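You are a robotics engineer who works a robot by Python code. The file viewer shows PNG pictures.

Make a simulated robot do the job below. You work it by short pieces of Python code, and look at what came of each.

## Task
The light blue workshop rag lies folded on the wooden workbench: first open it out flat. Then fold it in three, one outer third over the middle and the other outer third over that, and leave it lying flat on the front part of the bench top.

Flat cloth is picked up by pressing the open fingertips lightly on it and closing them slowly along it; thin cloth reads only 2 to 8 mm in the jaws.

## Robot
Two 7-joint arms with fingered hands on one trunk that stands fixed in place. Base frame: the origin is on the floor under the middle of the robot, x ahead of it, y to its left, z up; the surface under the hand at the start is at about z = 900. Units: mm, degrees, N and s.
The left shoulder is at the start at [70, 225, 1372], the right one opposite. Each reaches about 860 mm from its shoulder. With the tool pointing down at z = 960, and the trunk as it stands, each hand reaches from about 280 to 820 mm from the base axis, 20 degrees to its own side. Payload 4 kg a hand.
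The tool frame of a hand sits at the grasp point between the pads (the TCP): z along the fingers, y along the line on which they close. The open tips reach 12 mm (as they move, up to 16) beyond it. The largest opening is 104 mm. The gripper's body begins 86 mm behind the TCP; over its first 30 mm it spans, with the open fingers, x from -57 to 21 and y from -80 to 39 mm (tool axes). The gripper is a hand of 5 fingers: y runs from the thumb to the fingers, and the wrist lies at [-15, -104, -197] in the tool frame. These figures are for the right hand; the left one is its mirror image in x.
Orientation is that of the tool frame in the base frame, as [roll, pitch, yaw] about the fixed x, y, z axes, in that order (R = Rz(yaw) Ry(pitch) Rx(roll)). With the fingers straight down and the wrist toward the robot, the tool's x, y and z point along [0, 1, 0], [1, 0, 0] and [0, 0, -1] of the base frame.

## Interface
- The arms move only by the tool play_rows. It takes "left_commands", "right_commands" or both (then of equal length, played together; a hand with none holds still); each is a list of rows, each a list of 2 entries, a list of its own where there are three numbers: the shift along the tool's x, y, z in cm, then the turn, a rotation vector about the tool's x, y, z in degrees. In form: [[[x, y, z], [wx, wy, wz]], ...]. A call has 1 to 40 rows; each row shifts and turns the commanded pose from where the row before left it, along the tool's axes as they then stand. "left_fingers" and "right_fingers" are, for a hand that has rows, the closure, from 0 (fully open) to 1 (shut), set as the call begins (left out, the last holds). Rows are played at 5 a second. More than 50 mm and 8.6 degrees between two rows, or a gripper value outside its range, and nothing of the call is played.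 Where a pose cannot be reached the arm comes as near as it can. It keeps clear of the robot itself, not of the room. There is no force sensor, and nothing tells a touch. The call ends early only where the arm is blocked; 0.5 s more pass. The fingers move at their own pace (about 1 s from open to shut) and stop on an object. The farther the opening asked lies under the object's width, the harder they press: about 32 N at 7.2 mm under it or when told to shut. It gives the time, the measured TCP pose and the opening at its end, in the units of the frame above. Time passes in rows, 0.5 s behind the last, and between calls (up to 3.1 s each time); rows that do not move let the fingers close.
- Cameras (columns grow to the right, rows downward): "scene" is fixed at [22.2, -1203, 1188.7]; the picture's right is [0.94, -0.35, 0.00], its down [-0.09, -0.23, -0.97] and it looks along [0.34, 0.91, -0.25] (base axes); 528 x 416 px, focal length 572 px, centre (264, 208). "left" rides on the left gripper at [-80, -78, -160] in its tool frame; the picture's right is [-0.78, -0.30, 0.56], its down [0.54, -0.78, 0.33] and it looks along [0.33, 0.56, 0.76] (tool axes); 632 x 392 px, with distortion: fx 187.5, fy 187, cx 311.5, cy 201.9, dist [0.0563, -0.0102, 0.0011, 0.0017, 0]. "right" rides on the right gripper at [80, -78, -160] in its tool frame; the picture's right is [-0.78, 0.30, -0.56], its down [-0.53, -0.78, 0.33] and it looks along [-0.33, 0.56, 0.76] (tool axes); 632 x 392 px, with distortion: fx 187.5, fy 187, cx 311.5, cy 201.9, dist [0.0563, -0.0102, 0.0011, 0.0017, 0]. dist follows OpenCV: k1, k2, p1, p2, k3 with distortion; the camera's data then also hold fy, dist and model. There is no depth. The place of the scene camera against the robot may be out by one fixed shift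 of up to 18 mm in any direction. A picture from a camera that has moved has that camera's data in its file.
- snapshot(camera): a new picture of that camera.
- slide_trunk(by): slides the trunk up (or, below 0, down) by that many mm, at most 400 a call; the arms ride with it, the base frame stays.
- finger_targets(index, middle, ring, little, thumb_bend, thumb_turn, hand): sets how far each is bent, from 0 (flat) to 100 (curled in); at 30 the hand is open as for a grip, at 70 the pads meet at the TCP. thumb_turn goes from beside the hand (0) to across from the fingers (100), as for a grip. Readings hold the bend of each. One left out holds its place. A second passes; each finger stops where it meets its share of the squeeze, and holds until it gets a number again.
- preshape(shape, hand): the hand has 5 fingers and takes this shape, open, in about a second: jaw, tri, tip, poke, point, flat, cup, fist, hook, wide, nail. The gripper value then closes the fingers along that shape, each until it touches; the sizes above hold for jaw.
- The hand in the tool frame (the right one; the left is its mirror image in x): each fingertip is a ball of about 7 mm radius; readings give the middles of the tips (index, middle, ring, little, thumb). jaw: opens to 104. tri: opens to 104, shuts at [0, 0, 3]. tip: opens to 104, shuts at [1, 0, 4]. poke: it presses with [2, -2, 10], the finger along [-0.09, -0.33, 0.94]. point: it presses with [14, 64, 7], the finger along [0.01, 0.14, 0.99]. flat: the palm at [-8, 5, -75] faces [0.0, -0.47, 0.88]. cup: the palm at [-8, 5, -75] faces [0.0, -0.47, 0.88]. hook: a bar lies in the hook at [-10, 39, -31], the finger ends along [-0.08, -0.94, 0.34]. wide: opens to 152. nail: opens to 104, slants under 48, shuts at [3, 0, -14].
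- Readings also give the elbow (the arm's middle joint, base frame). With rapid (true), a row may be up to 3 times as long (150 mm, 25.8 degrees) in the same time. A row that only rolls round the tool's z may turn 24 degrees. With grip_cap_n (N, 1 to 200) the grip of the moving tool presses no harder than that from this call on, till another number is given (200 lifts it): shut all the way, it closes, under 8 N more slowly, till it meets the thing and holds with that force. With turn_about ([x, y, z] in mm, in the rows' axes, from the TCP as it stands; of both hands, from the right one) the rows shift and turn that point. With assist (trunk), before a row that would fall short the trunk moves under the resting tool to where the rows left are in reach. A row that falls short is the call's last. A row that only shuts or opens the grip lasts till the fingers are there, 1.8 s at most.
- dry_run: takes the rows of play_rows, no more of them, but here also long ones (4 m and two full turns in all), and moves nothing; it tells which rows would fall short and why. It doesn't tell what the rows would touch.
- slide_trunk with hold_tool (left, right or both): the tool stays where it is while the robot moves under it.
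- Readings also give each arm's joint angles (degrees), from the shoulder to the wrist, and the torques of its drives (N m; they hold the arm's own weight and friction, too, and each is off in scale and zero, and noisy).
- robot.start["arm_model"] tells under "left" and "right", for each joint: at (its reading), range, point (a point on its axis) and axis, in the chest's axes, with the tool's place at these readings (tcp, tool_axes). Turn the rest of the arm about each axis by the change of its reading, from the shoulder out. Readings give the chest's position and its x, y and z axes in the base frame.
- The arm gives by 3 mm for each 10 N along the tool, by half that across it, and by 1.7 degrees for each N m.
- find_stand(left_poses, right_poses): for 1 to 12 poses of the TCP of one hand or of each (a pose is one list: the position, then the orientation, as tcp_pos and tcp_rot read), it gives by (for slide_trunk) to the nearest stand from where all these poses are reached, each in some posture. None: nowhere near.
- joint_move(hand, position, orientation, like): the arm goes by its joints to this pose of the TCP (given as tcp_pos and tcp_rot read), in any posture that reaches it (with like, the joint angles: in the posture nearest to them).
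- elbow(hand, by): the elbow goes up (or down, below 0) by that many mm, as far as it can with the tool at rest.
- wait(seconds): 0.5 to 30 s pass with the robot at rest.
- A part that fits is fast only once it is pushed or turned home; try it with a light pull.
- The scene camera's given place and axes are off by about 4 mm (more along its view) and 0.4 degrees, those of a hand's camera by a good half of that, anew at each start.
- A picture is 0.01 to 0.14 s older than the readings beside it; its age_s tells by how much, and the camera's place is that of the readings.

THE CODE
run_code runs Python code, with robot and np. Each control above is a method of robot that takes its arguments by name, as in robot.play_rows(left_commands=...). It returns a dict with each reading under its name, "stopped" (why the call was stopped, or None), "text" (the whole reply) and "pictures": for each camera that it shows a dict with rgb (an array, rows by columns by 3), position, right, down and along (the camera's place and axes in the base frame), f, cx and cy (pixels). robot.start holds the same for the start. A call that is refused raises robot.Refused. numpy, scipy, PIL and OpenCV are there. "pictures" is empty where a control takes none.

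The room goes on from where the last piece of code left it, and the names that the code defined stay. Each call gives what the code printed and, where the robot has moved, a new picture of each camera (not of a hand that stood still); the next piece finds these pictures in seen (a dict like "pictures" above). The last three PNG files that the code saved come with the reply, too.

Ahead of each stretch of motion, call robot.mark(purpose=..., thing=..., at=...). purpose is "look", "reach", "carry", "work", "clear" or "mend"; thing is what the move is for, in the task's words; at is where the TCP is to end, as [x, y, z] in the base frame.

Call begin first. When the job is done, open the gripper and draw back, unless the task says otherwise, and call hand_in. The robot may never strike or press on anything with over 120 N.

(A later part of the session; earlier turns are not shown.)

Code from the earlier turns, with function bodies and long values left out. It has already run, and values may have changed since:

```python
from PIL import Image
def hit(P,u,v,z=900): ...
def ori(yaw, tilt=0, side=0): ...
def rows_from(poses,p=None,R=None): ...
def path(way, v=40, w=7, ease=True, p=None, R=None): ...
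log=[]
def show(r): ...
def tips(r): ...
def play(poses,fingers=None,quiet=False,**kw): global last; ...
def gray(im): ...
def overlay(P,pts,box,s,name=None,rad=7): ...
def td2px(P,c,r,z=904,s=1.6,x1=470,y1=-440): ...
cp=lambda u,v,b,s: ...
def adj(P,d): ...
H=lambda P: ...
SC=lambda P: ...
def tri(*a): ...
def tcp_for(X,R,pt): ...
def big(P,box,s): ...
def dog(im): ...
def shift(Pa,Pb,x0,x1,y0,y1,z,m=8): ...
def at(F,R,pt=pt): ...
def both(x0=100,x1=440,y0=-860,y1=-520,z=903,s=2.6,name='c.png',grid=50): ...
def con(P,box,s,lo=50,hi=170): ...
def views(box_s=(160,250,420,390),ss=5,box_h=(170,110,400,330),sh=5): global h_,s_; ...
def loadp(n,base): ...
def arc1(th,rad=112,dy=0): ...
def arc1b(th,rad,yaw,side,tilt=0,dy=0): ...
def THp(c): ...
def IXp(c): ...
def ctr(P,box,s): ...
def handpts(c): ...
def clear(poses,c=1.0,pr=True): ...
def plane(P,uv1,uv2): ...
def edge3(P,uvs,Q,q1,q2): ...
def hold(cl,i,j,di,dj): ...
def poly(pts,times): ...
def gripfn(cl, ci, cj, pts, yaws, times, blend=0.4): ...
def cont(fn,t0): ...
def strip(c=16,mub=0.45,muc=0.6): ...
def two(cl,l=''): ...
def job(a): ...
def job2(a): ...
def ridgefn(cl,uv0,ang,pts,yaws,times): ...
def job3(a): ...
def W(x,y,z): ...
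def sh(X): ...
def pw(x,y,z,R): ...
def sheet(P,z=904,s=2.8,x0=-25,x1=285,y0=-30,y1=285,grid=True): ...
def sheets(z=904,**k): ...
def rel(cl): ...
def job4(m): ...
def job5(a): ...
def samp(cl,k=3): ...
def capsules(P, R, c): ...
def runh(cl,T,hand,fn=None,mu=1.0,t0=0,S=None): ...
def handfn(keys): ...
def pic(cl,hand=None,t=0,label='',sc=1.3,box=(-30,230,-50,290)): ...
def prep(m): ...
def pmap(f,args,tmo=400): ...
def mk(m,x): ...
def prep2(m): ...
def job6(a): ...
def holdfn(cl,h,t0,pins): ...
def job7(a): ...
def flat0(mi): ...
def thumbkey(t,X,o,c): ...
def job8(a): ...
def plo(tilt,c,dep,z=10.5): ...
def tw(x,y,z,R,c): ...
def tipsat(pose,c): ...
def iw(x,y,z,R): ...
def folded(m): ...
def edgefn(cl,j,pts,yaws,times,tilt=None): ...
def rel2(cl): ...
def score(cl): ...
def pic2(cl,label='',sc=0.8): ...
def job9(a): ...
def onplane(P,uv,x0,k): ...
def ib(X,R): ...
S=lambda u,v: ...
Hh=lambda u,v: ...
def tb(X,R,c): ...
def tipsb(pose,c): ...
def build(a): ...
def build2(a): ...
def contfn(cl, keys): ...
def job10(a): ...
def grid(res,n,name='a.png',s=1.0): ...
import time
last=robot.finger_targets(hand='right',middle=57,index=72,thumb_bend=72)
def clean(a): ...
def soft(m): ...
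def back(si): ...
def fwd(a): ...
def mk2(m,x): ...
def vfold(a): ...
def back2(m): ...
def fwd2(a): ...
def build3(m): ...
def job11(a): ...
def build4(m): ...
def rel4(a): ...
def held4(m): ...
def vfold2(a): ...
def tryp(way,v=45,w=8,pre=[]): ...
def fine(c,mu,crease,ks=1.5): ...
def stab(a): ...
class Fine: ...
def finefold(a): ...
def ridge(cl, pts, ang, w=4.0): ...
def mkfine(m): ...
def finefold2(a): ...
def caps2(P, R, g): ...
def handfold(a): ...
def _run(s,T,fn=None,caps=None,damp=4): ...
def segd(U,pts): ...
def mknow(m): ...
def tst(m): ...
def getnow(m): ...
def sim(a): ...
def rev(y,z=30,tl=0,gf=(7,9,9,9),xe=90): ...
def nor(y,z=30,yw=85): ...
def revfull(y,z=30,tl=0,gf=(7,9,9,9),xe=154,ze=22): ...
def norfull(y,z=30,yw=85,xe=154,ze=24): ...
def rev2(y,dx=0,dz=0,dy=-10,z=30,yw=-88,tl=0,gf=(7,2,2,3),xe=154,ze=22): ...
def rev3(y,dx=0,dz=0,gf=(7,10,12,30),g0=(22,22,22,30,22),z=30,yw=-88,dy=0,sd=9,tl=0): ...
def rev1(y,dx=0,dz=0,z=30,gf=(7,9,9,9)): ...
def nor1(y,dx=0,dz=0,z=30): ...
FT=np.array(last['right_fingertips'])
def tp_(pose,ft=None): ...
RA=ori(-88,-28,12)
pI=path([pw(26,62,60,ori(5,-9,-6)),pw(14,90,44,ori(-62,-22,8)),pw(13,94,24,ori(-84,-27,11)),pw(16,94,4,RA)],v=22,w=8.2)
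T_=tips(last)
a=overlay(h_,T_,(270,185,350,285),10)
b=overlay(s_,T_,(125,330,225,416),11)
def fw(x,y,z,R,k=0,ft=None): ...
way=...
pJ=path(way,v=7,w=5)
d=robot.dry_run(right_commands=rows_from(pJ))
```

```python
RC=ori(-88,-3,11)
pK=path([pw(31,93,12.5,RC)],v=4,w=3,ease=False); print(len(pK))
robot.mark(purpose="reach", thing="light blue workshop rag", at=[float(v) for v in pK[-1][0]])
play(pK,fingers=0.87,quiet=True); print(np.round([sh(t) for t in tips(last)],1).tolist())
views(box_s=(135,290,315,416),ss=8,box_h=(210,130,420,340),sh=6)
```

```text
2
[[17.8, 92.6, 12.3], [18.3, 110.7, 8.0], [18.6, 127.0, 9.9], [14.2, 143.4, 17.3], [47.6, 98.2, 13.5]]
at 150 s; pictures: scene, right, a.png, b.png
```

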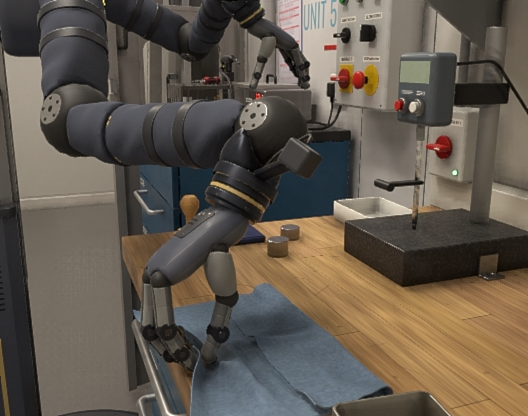

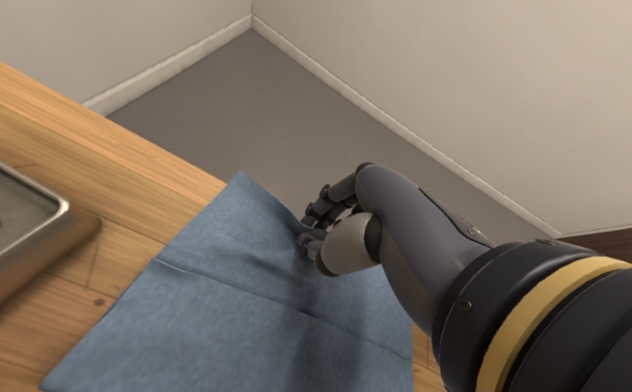

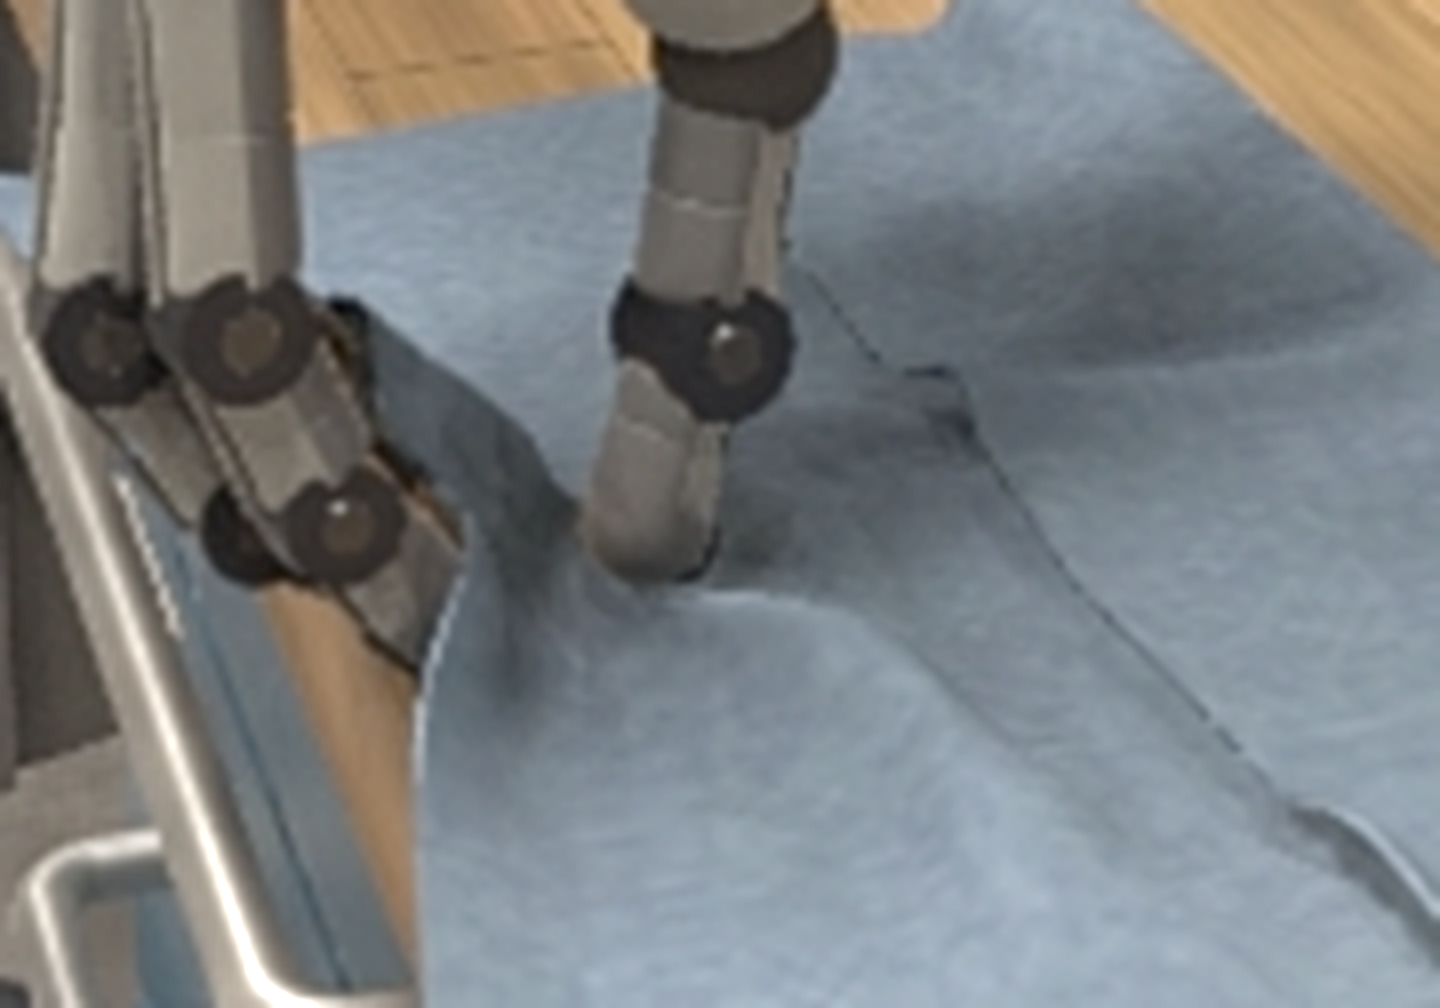

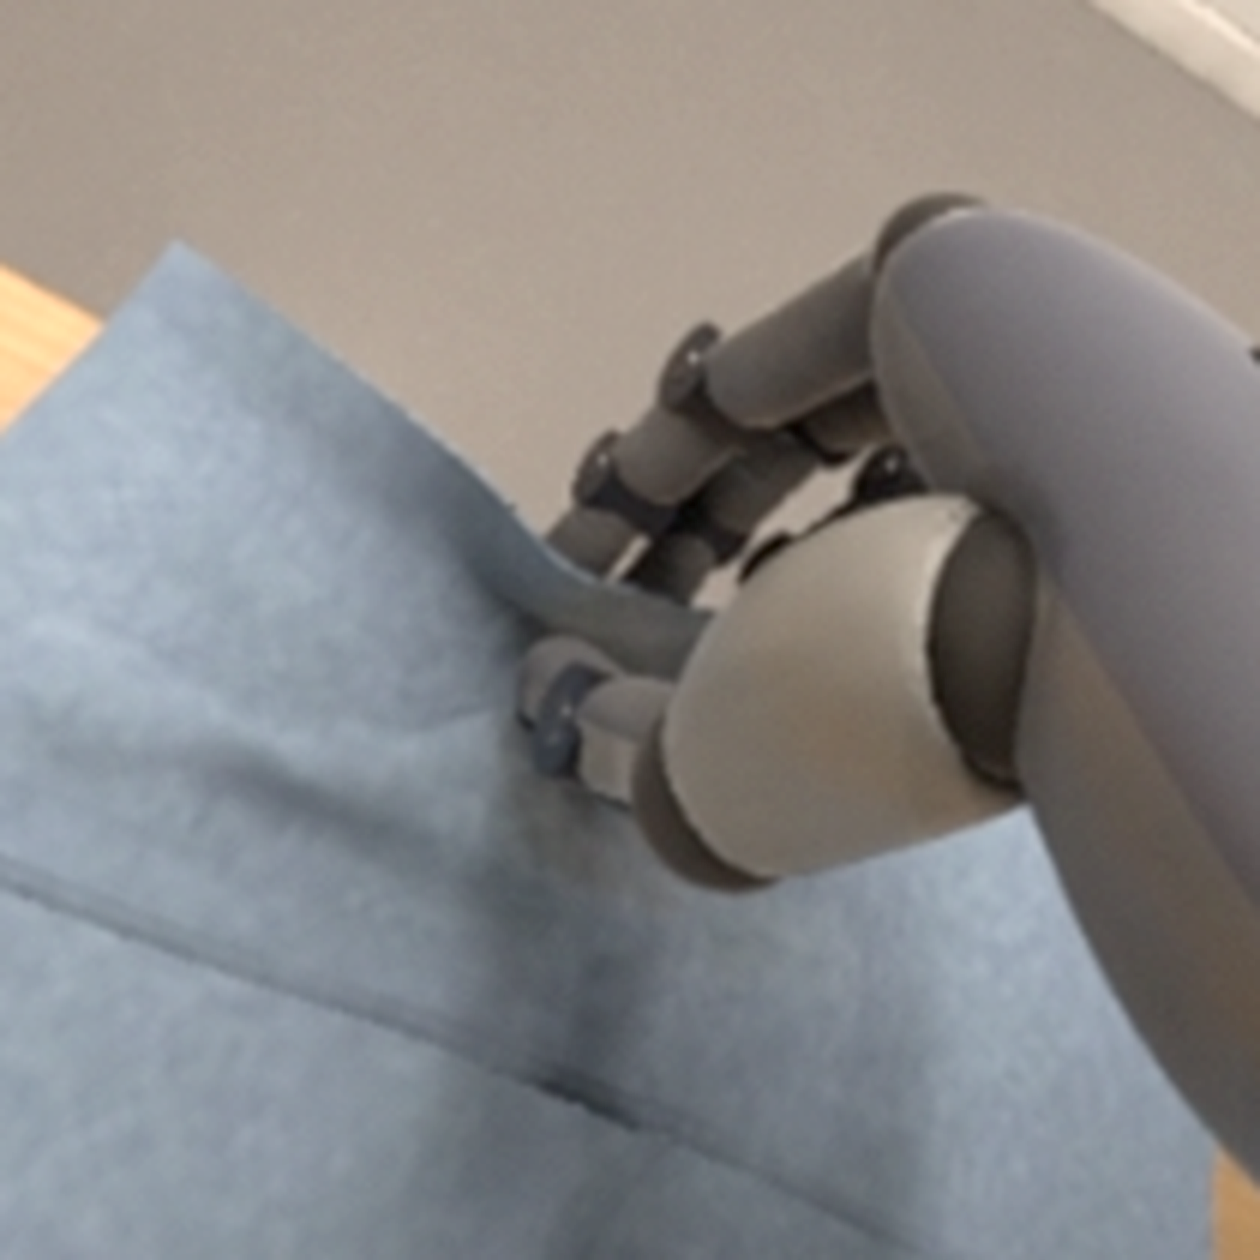

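```python
last=robot.finger_targets(hand='right',index=72,middle=68,ring=67,little=68,thumb_bend=72); log.append(last); show(last)
print(np.round([sh(t) for t in tips(last)],1).tolist())
views(box_s=(135,290,315,416),ss=8,box_h=(210,130,420,340),sh=6)
```

```text
t 150.8 stopped None tcp [124.8, -738.0, 917.3] [-176.8, -10.9, -88.6] w 0.3 cmd [ 124.1 -740.8  917.4]
  joints [-7.0, 33.8, 54.5, 70.3, -9.7, -103.4, 120.5] elbow [50.4, -422.3, 1107.8] chest [0.8, -0.1, 1372.3]
  torq [1.63, 15.69, 2.51, 5.7, -0.63, -0.16, -0.19] bend [70.0, 68.0, 67.0, 68.0, 72.0, 100.0]
  tips(base) [[118.1, -743.9, 915.2], [114.2, -728.8, 911.8], [112.7, -710.9, 911.7], [110.7, -694.0, 919.6], [131.4, -738.7, 915.9]]
[[24.7, 93.7, 13.2], [21.4, 108.9, 9.8], [20.6, 126.9, 9.7], [19.2, 143.9, 17.6], [38.2, 98.4, 13.9]]
at 151 s; pictures: scene, right, a.png, b.png
```

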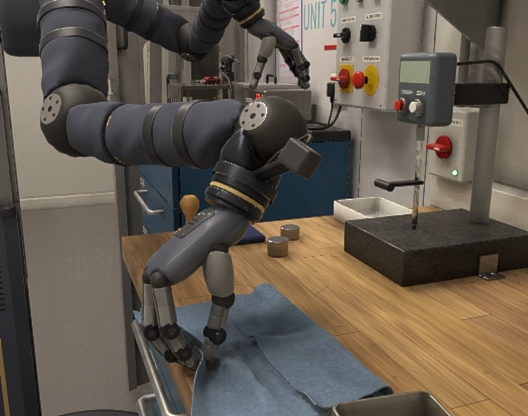

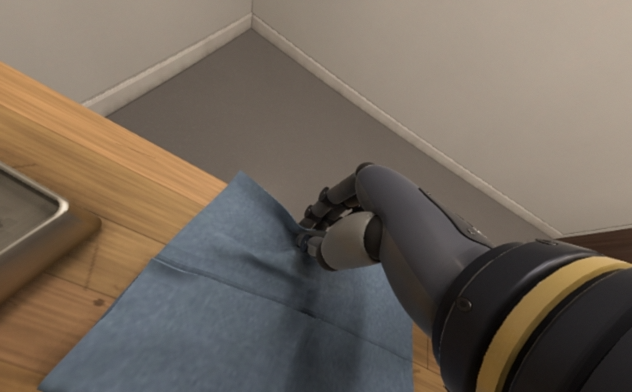

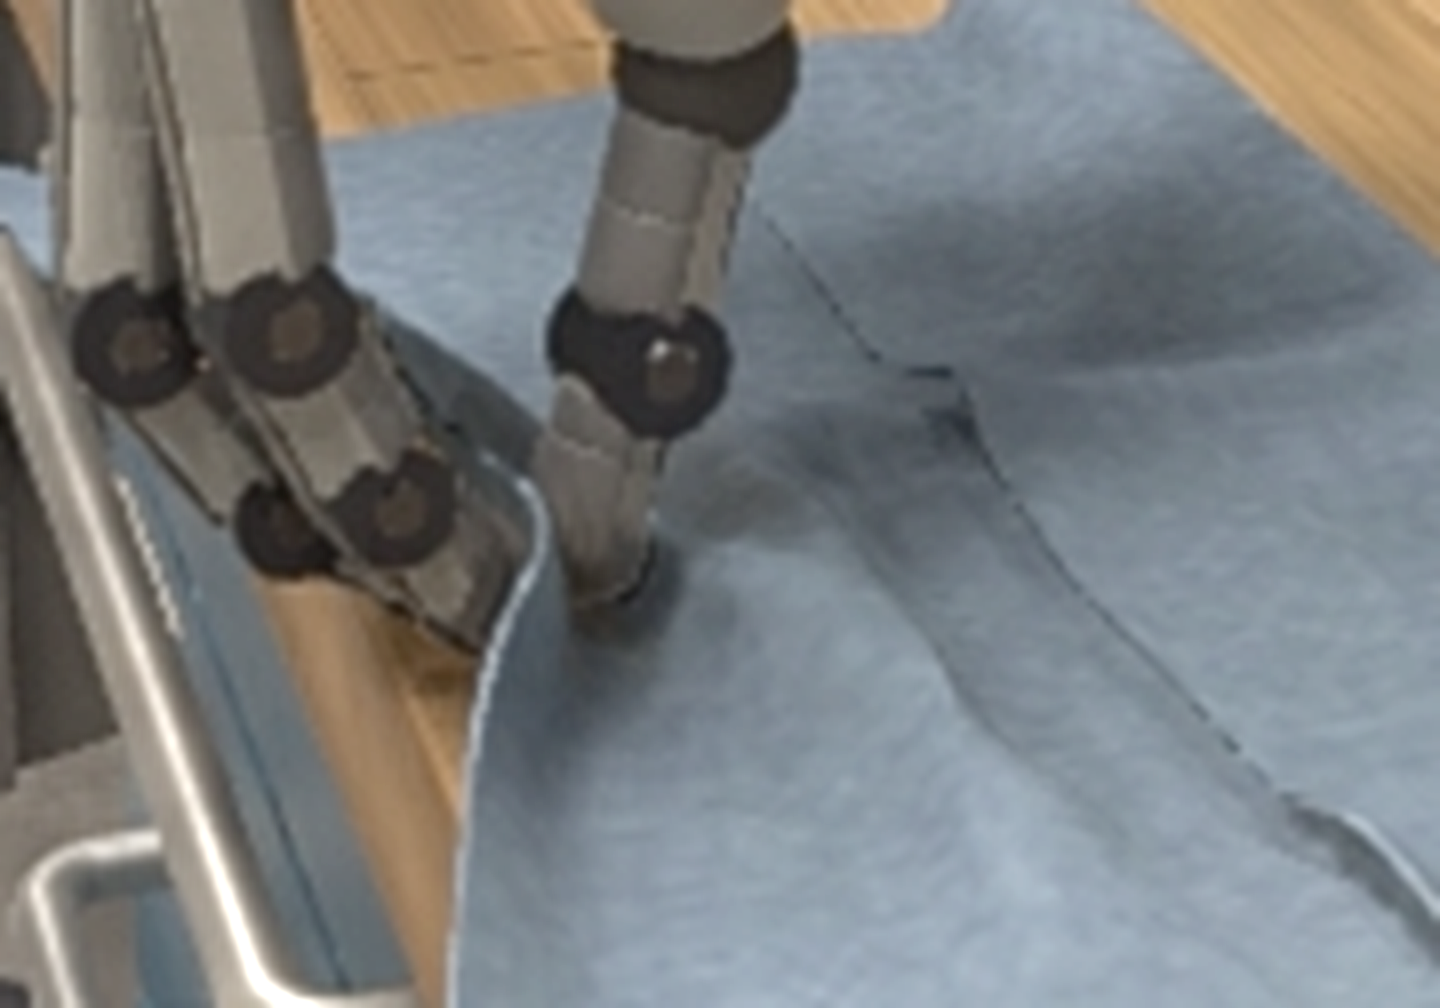

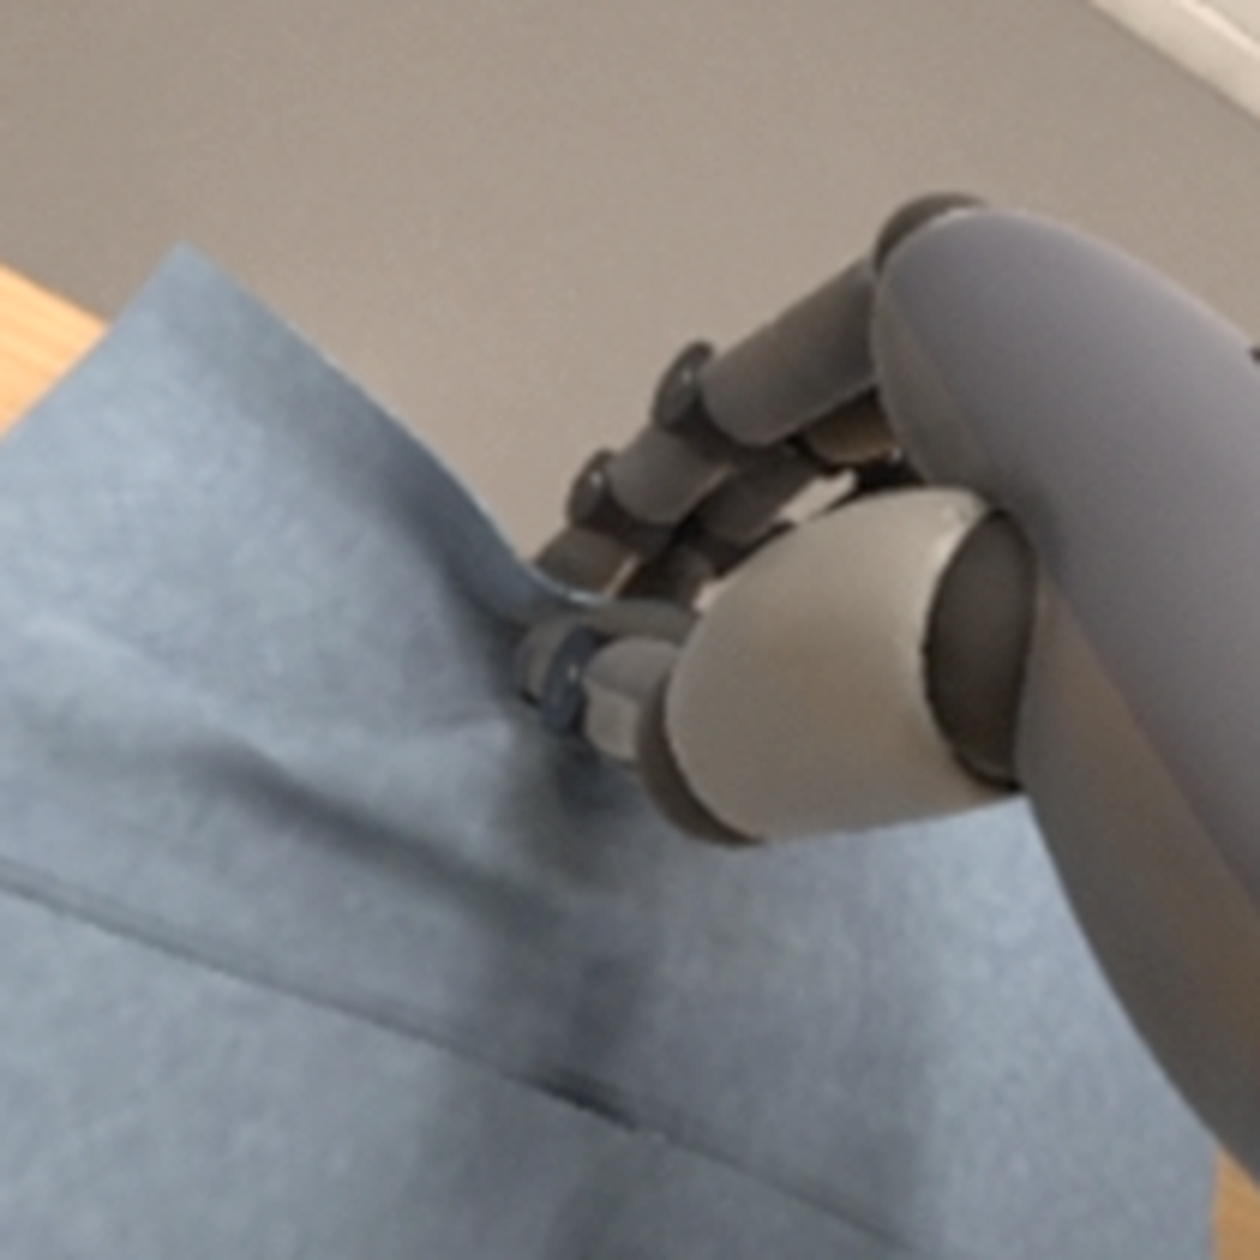

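```python
def mknow(m):
    c,mu,gain,yl=m[:4]; hr=m[4] if len(m)>4 else 4
    cl=Fine(c,mu,0,yl=None,nx=20); U=cl.uv; u,v=U.T
    z=20*np.exp(-((v-134)/np.where(v<134,11,24))**2)*np.clip(1-u/48,0,1)
    z=np.maximum(z,8*np.exp(-(segd(U,[(18,148),(34,127),(45,115),(44,100)])/8)**2))
    z=np.maximum(z,hr*np.clip((v-20)/60,0.2,1)*np.exp(-(segd(U,[(76,35),(72,85),(72,108)])/10)**2)); z=np.maximum(z,4*np.exp(-(segd(U,[(70,120),(130,120)])/9)**2))
    cl.x[:,2]+=z; x0=cl.x.copy(); cl.run(cl.dt); cl.t0=cl.tp*gain; cl.x=x0; cl.v*=0
    cl.pin=[cl.idx(cl.nx-1,j) for j in (0,6,12,26,32,39)]; XB=cl.x[cl.pin].copy(); cl.run(0.25,lambda t:XB,damp=15); cl.yl=yl
    base=[cl.idx(cl.nx-1,j) for j in range(cl.ny) if abs(j-18)>2]; cl.pin=base
    return cl,base,cl.x[base].copy()
ME=(20,0.15,2.4,0.4,7); MF=(17,0.2,2.3,0.35,9); MG=(20,0.25,2.0,None,10)
for m in (ME,MF,MG): cl,_,_=getnow(m); print(cl.x[cl.idx(11,12)].round(),cl.x[cl.idx(0,14)].round())
GF=(7,10,11,12,8)
def pre(y=95): 
    G=(23,)*5
    return [(0,18,y,3,-88,-26,11,*G),(0.15,28,y,5,-88,-22,11,*G),(0.35,36,y,15,-88,-8,11,*G),(0.6,32,y,13,-88,-3,11,*GF)]
def car(pts,y=95): return pre(y)+[(0.6+t,x,y+dy,z,yw,tl,11,*GF) for t,x,dy,z,yw,tl in pts]
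P4={'direct':car([(0.4,55,0,27,-88,0),(0.9,100,0,30,-88,0)]),
'upback':car([(0.3,24,0,28,-88,0),(0.65,55,0,34,-88,0),(1.1,100,0,32,-88,0)]),
'high':car([(0.3,28,0,36,-88,0),(0.65,58,0,48,-88,0),(1.1,100,0,42,-88,0)]),
'low':car([(0.4,55,0,19,-88,0),(0.9,100,0,26,-88,0)]),
'tilt':car([(0.4,55,0,29,-88,14),(0.9,100,0,32,-88,14)]),
'yaw':car([(0.4,55,0,29,-76,0),(0.9,100,0,32,-78,0)])}
t0=time.time()
A_=[(m,n,k,0.6,(k[-2][0]+0.15,k[-1][0]+0.2),None) for n,k in P4.items() for m in (ME,MF,MG)]
rv=pmap(sim,A_,tmo=1200); grid(rv,6,s=1.2); print(time.time()-t0)
```

```text
[75. 79. 12.] [ 10. 100.   1.]
[74. 79. 11.] [ 8. 98.  1.]
[74. 79. 12.] [ 9. 97.  1.]
195.21742343902588
at 151 s; pictures: a.png
```

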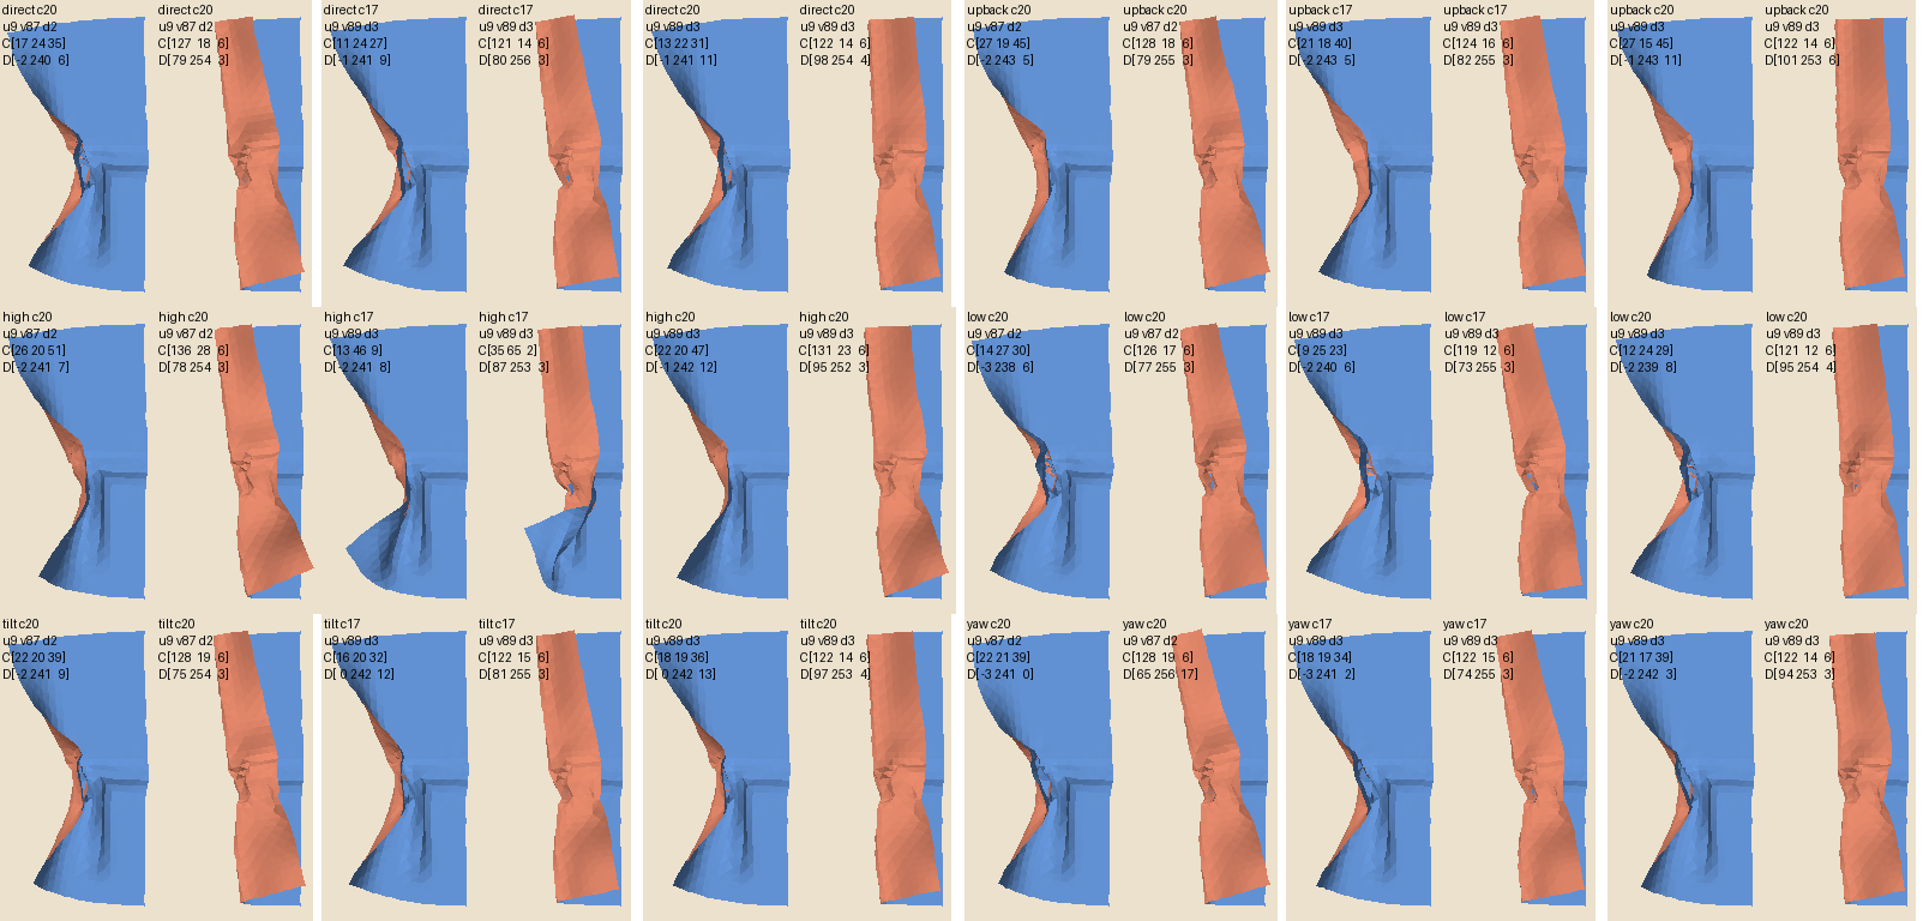

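```python
RD=ori(-88,6,11)
pL=path([pw(26,93,25,ori(-88,1,11)),pw(52,93,31,ori(-88,5,11)),pw(100,92,31,RD)],v=17,w=4)
pM=path([pw(152,84,22,RD)],v=18,p=pL[-1][0],R=pL[-1][1])
d=robot.dry_run(right_commands=rows_from(pL+pM)); print(len(pL),d['text'][:300]); clear(pL+pM)
assert 'every row is in reach' in d['text']
robot.mark(purpose="work", thing="light blue workshop rag", at=[float(v) for v in pL[-1][0]])
play(pL); print(np.round([sh(t) for t in tips(last)],1).tolist())
views(box_s=(130,270,420,416),ss=5,box_h=(80,100,480,392),sh=3)
sheets(906)
```

```text
7 every row is in reach
right fingertips at the last pose, as now bent (base frame): [[240.0, -750.0, 926.0], [236.0, -733.0, 923.0], [233.0, -716.0, 923.0], [233.0, -699.0, 932.0], [253.0, -745.0, 924.0]]
{}
t 156.2 stopped None tcp [194.2, -736.8, 936.1] [174.1, -11.3, -87.0] w 0.2 cmd [ 193.6 -739.1  935.8]
  joints [7.3, 38.7, 39.9, 58.8, -17.9, -109.0, 124.8] elbow [119.3, -440.2, 1126.2] chest [0.9, -0.1, 1372.3]
  torq [5.39, 16.07, 1.68, 5.91, -0.72, -0.4, -0.19] bend [70.0, 68.0, 67.0, 68.0, 72.0, 100.0]
  tips(base) [[187.2, -742.7, 935.1], [182.9, -727.7, 932.2], [181.5, -709.7, 932.1], [180.7, -692.7, 940.0], [201.0, -737.1, 933.4]]
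[[93.9, 92.3, 33.1], [90.0, 107.5, 30.2], [89.3, 125.5, 30.1], [89.2, 142.5, 38.0], [107.8, 97.3, 31.4]]
at 157 s; pictures: scene, right, a.png, b.png, c.png
```

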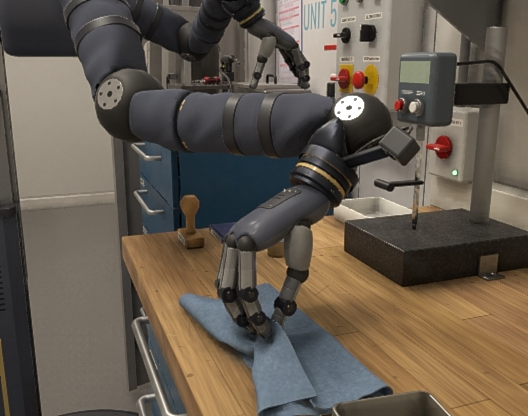

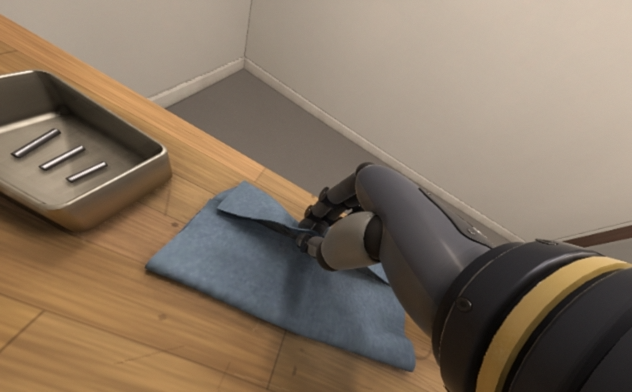

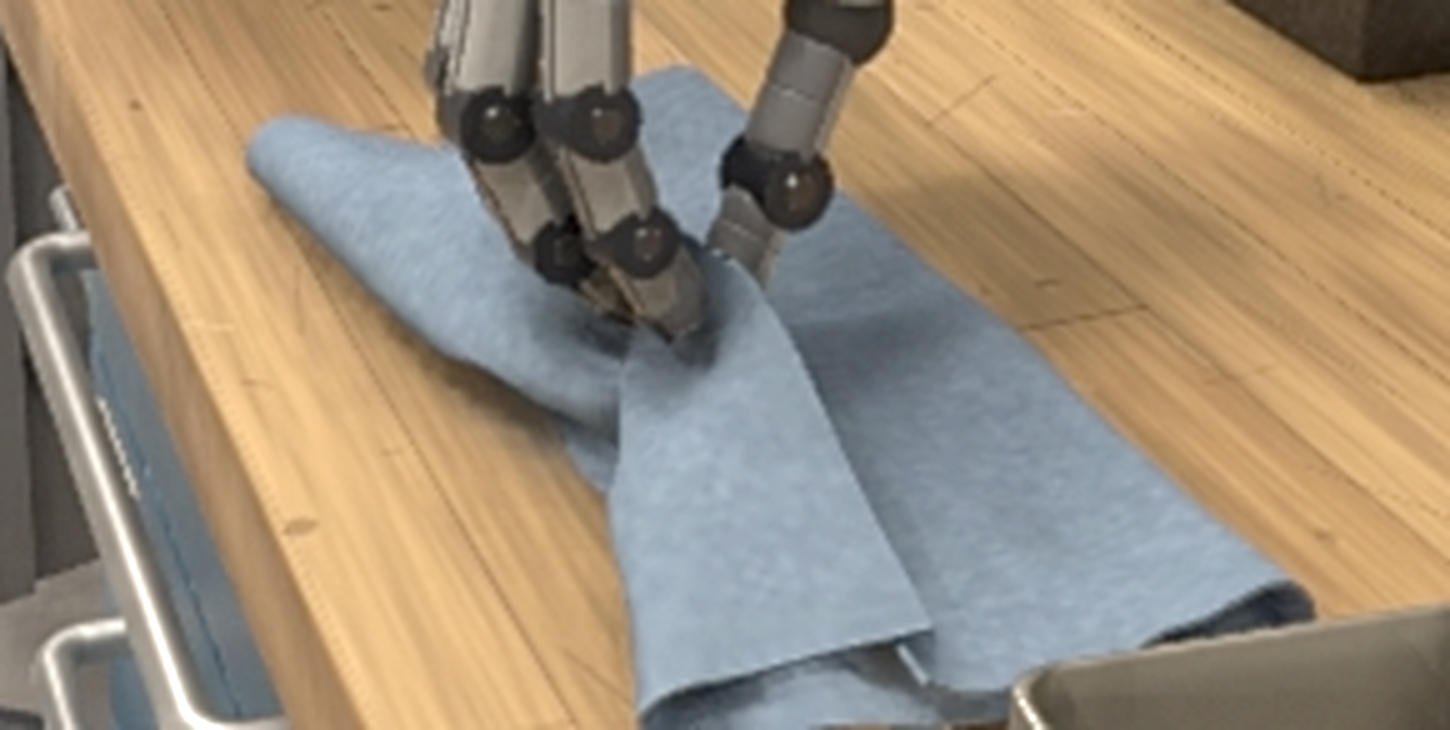

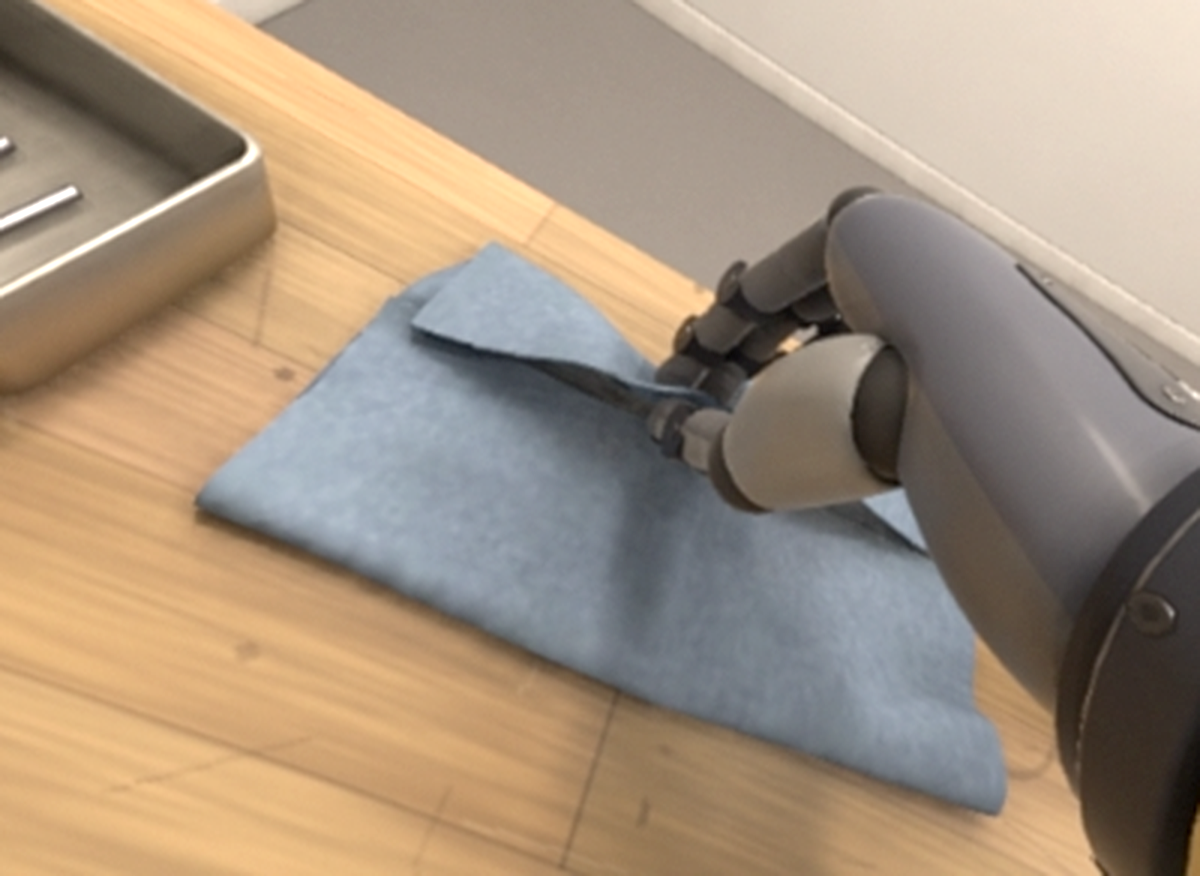

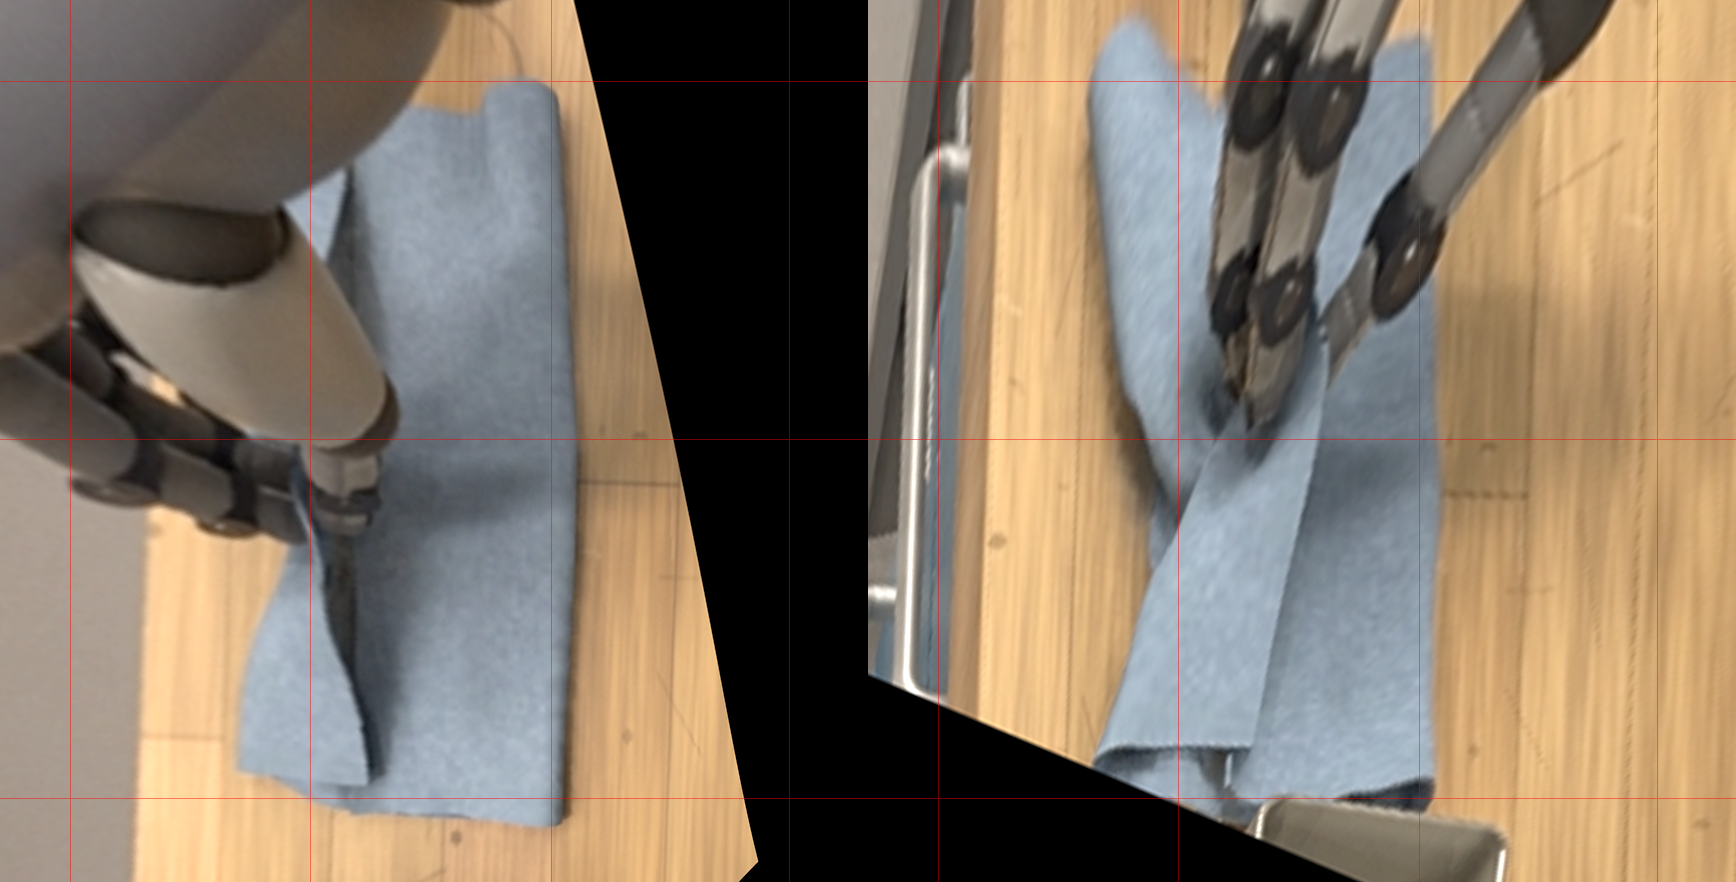

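```python
Image.fromarray(con(h_,(340,245,430,380),8,40,160)).save('a.png')
Image.fromarray(con(s_,(170,275,300,350),10,50,175)).save('b.png')
X,e=tri((s_,cp(930,628,(130,270),5)),(h_,cp(413,322,(80,100),3))); print('C',sh(X).round(1),e)
for q in [(862,503),(900,533),(930,552)]: print([sh(hit(h_,*cp(*q,(80,100),3),z=z)).round().tolist() for z in (906,914,922,930)])
```

```text
C [107.2   7.7  10.7] [1.7, 1.7]
[[92.0, 192.0, 4.0], [96.0, 186.0, 12.0], [101.0, 180.0, 20.0], [105.0, 174.0, 28.0]]
[[96.0, 211.0, 4.0], [101.0, 204.0, 12.0], [105.0, 198.0, 20.0], [109.0, 191.0, 28.0]]
[[98.0, 226.0, 4.0], [102.0, 219.0, 12.0], [107.0, 212.0, 20.0], [111.0, 204.0, 28.0]]
at 157 s; pictures: a.png, b.png
```

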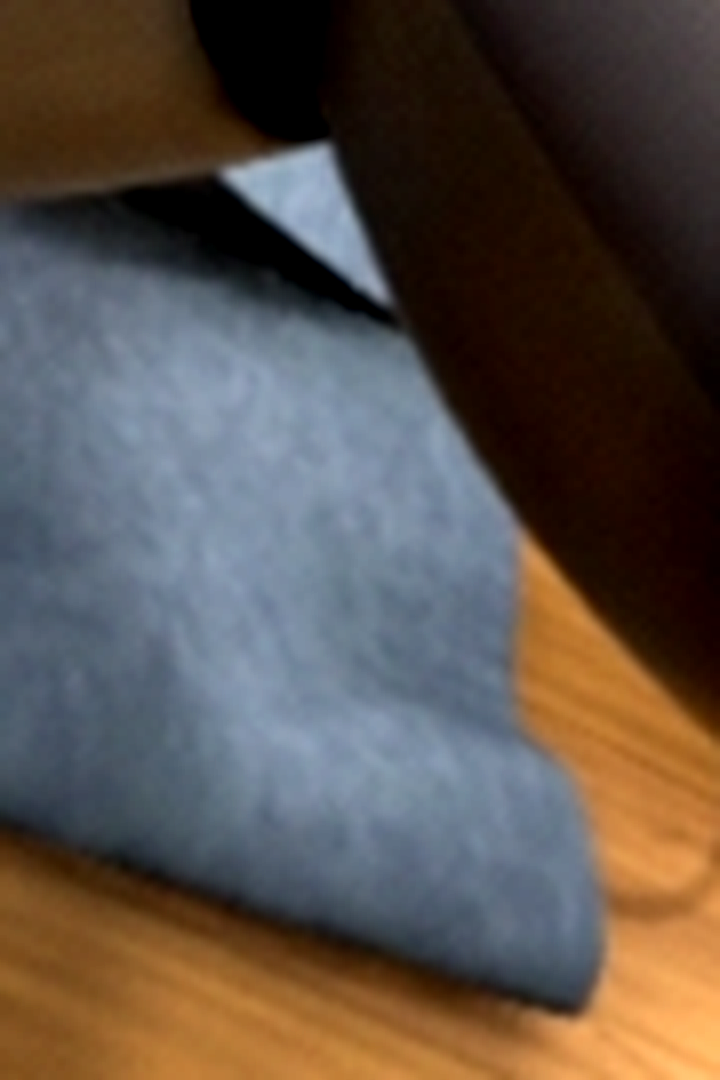

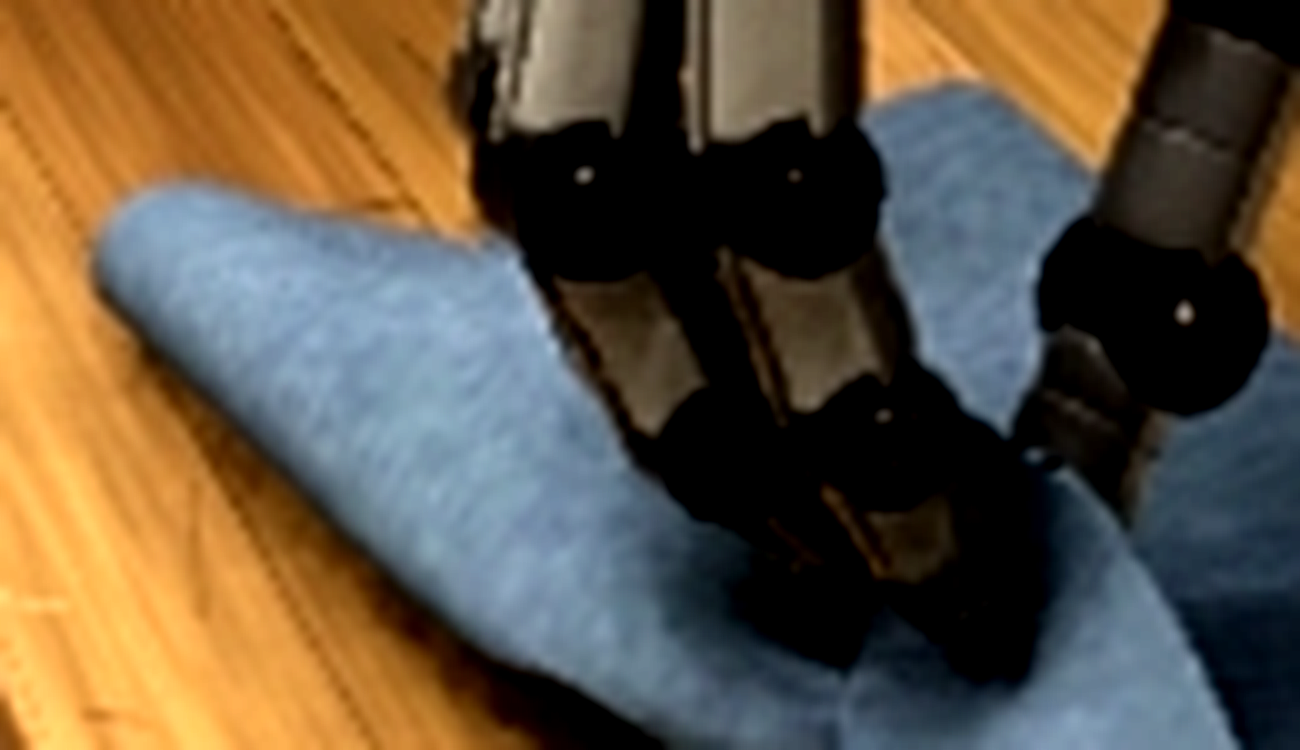

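```python
caps2_0=caps2
def caps2(P,R,g): return caps2_0(P,R,g)+[(np.array([166.,205,0]),np.array([164.,250,8]),10.5),(np.array([168.,0,3]),np.array([168.,205,2]),7.0)]
BASE=[(0.25,26,0,25,-88,1),(0.55,52,0,31,-88,5),(1.0,100,-1,31,-88,6)]
def fin(pts,y=95):
    k=car(BASE+pts,y); t,x,yy,z,yw,tl=k[-1][:6]
    return k+[(t+0.2,x,yy,z,yw,tl,11,*GF),(t+0.45,x+5,yy,z+2,yw,tl,11,*GF[:4],30),(t+0.8,x+10,yy,z+35,yw,tl,11,*GF[:4],30)]
P5={'z30':fin([(1.3,130,-6,30,-88,6),(1.7,153,-10,22,-88,6)]),
'z40':fin([(1.3,130,-6,40,-88,6),(1.7,155,-10,26,-88,6)]),
'yaw':fin([(1.3,130,-6,32,-98,6),(1.7,153,-10,22,-98,6)]),
'dy16':fin([(1.3,130,-10,32,-88,6),(1.7,153,-16,22,-88,6)])}
t0=time.time()
A_=[(m,n,k,0.6,(1.9,2.5,3.3),2.5) for n,k in P5.items() for m in (ME,MG)]
rv=pmap(sim,A_,tmo=1200); grid(rv,4,s=1.0); print(time.time()-t0)
for r in rv:
    X=r[1]; print(X[[0,14,20,30,39]].round().astype(int).tolist(), X[:,2].max().round())
```

```text
180.6447629928589
[[160, 5, 6], [152, 97, 9], [148, 131, 7], [140, 196, 6], [133, 254, 6]] 23.0
[[160, 0, 6], [159, 92, 7], [158, 125, 8], [155, 191, 6], [153, 249, 6]] 24.0
[[160, 6, 6], [152, 97, 9], [149, 131, 8], [144, 195, 6], [140, 253, 6]] 23.0
[[160, 1, 6], [159, 93, 7], [158, 125, 8], [156, 190, 6], [153, 248, 6]] 24.0
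[[158, 3, 6], [153, 95, 9], [150, 131, 7], [142, 196, 6], [135, 254, 6]] 23.0
[[160, 0, 6], [159, 92, 7], [159, 125, 8], [156, 191, 6], [153, 250, 6]] 24.0
[[153, 0, 6], [151, 92, 9], [149, 126, 7], [147, 191, 6], [144, 249, 6]] 24.0
[[156, -4, 6], [157, 88, 7], [158, 121, 8], [156, 187, 6], [153, 245, 6]] 25.0
at 157 s; pictures: a.png
```

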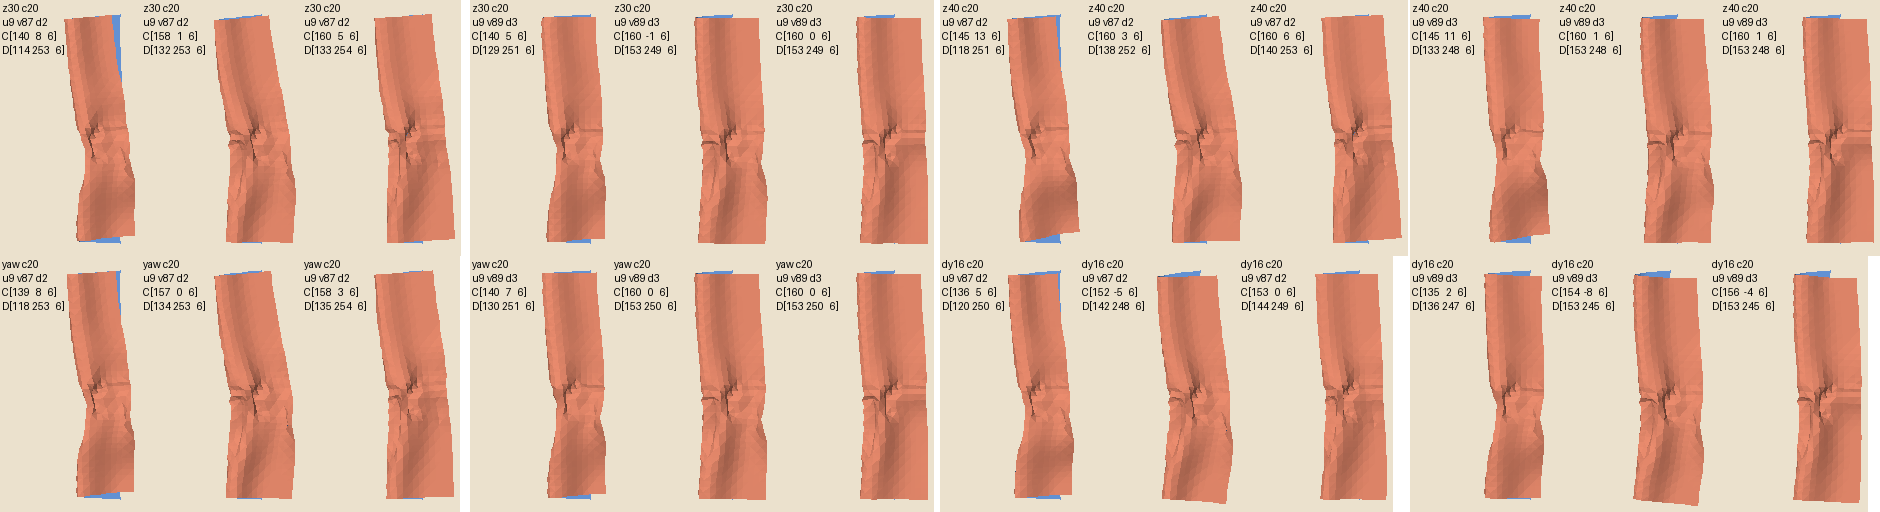

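```python
RE=ori(-90,6,11)
pM=path([pw(128,87,35,RD),pw(152,83,29,RE)],v=15,w=4)
d=robot.dry_run(right_commands=rows_from(pM)); assert 'every row is in reach' in d['text']; print(len(pM)); clear(pM)
robot.mark(purpose="work", thing="light blue workshop rag", at=[float(v) for v in pM[-1][0]])
play(pM); print(np.round([sh(t) for t in tips(last)],1).tolist())
views(box_s=(160,270,420,416),ss=6,box_h=(110,110,450,370),sh=4)
sheets(908)
```

```text
6
{}
t 161.5 stopped None tcp [246.7, -744.2, 934.3] [174.0, -11.0, -88.9] w 0.2 cmd [ 246.  -746.1  933.8]
  joints [22.5, 41.7, 32.3, 41.6, -21.4, -105.1, 129.5] elbow [176.9, -455.7, 1157.4] chest [0.9, -0.1, 1372.3]
  torq [8.04, 16.05, 0.73, 5.48, -0.73, -0.3, -0.17] bend [70.0, 68.0, 67.0, 68.0, 72.0, 100.0]
  tips(base) [[239.6, -749.8, 933.3], [235.7, -734.7, 930.5], [234.9, -716.7, 930.4], [234.7, -699.7, 938.5], [253.5, -744.7, 931.6]]
[[145.9, 83.1, 31.3], [142.5, 98.4, 28.5], [142.4, 116.5, 28.4], [142.9, 133.4, 36.5], [159.9, 87.7, 29.6]]
at 161 s; pictures: scene, right, a.png, b.png, c.png
```

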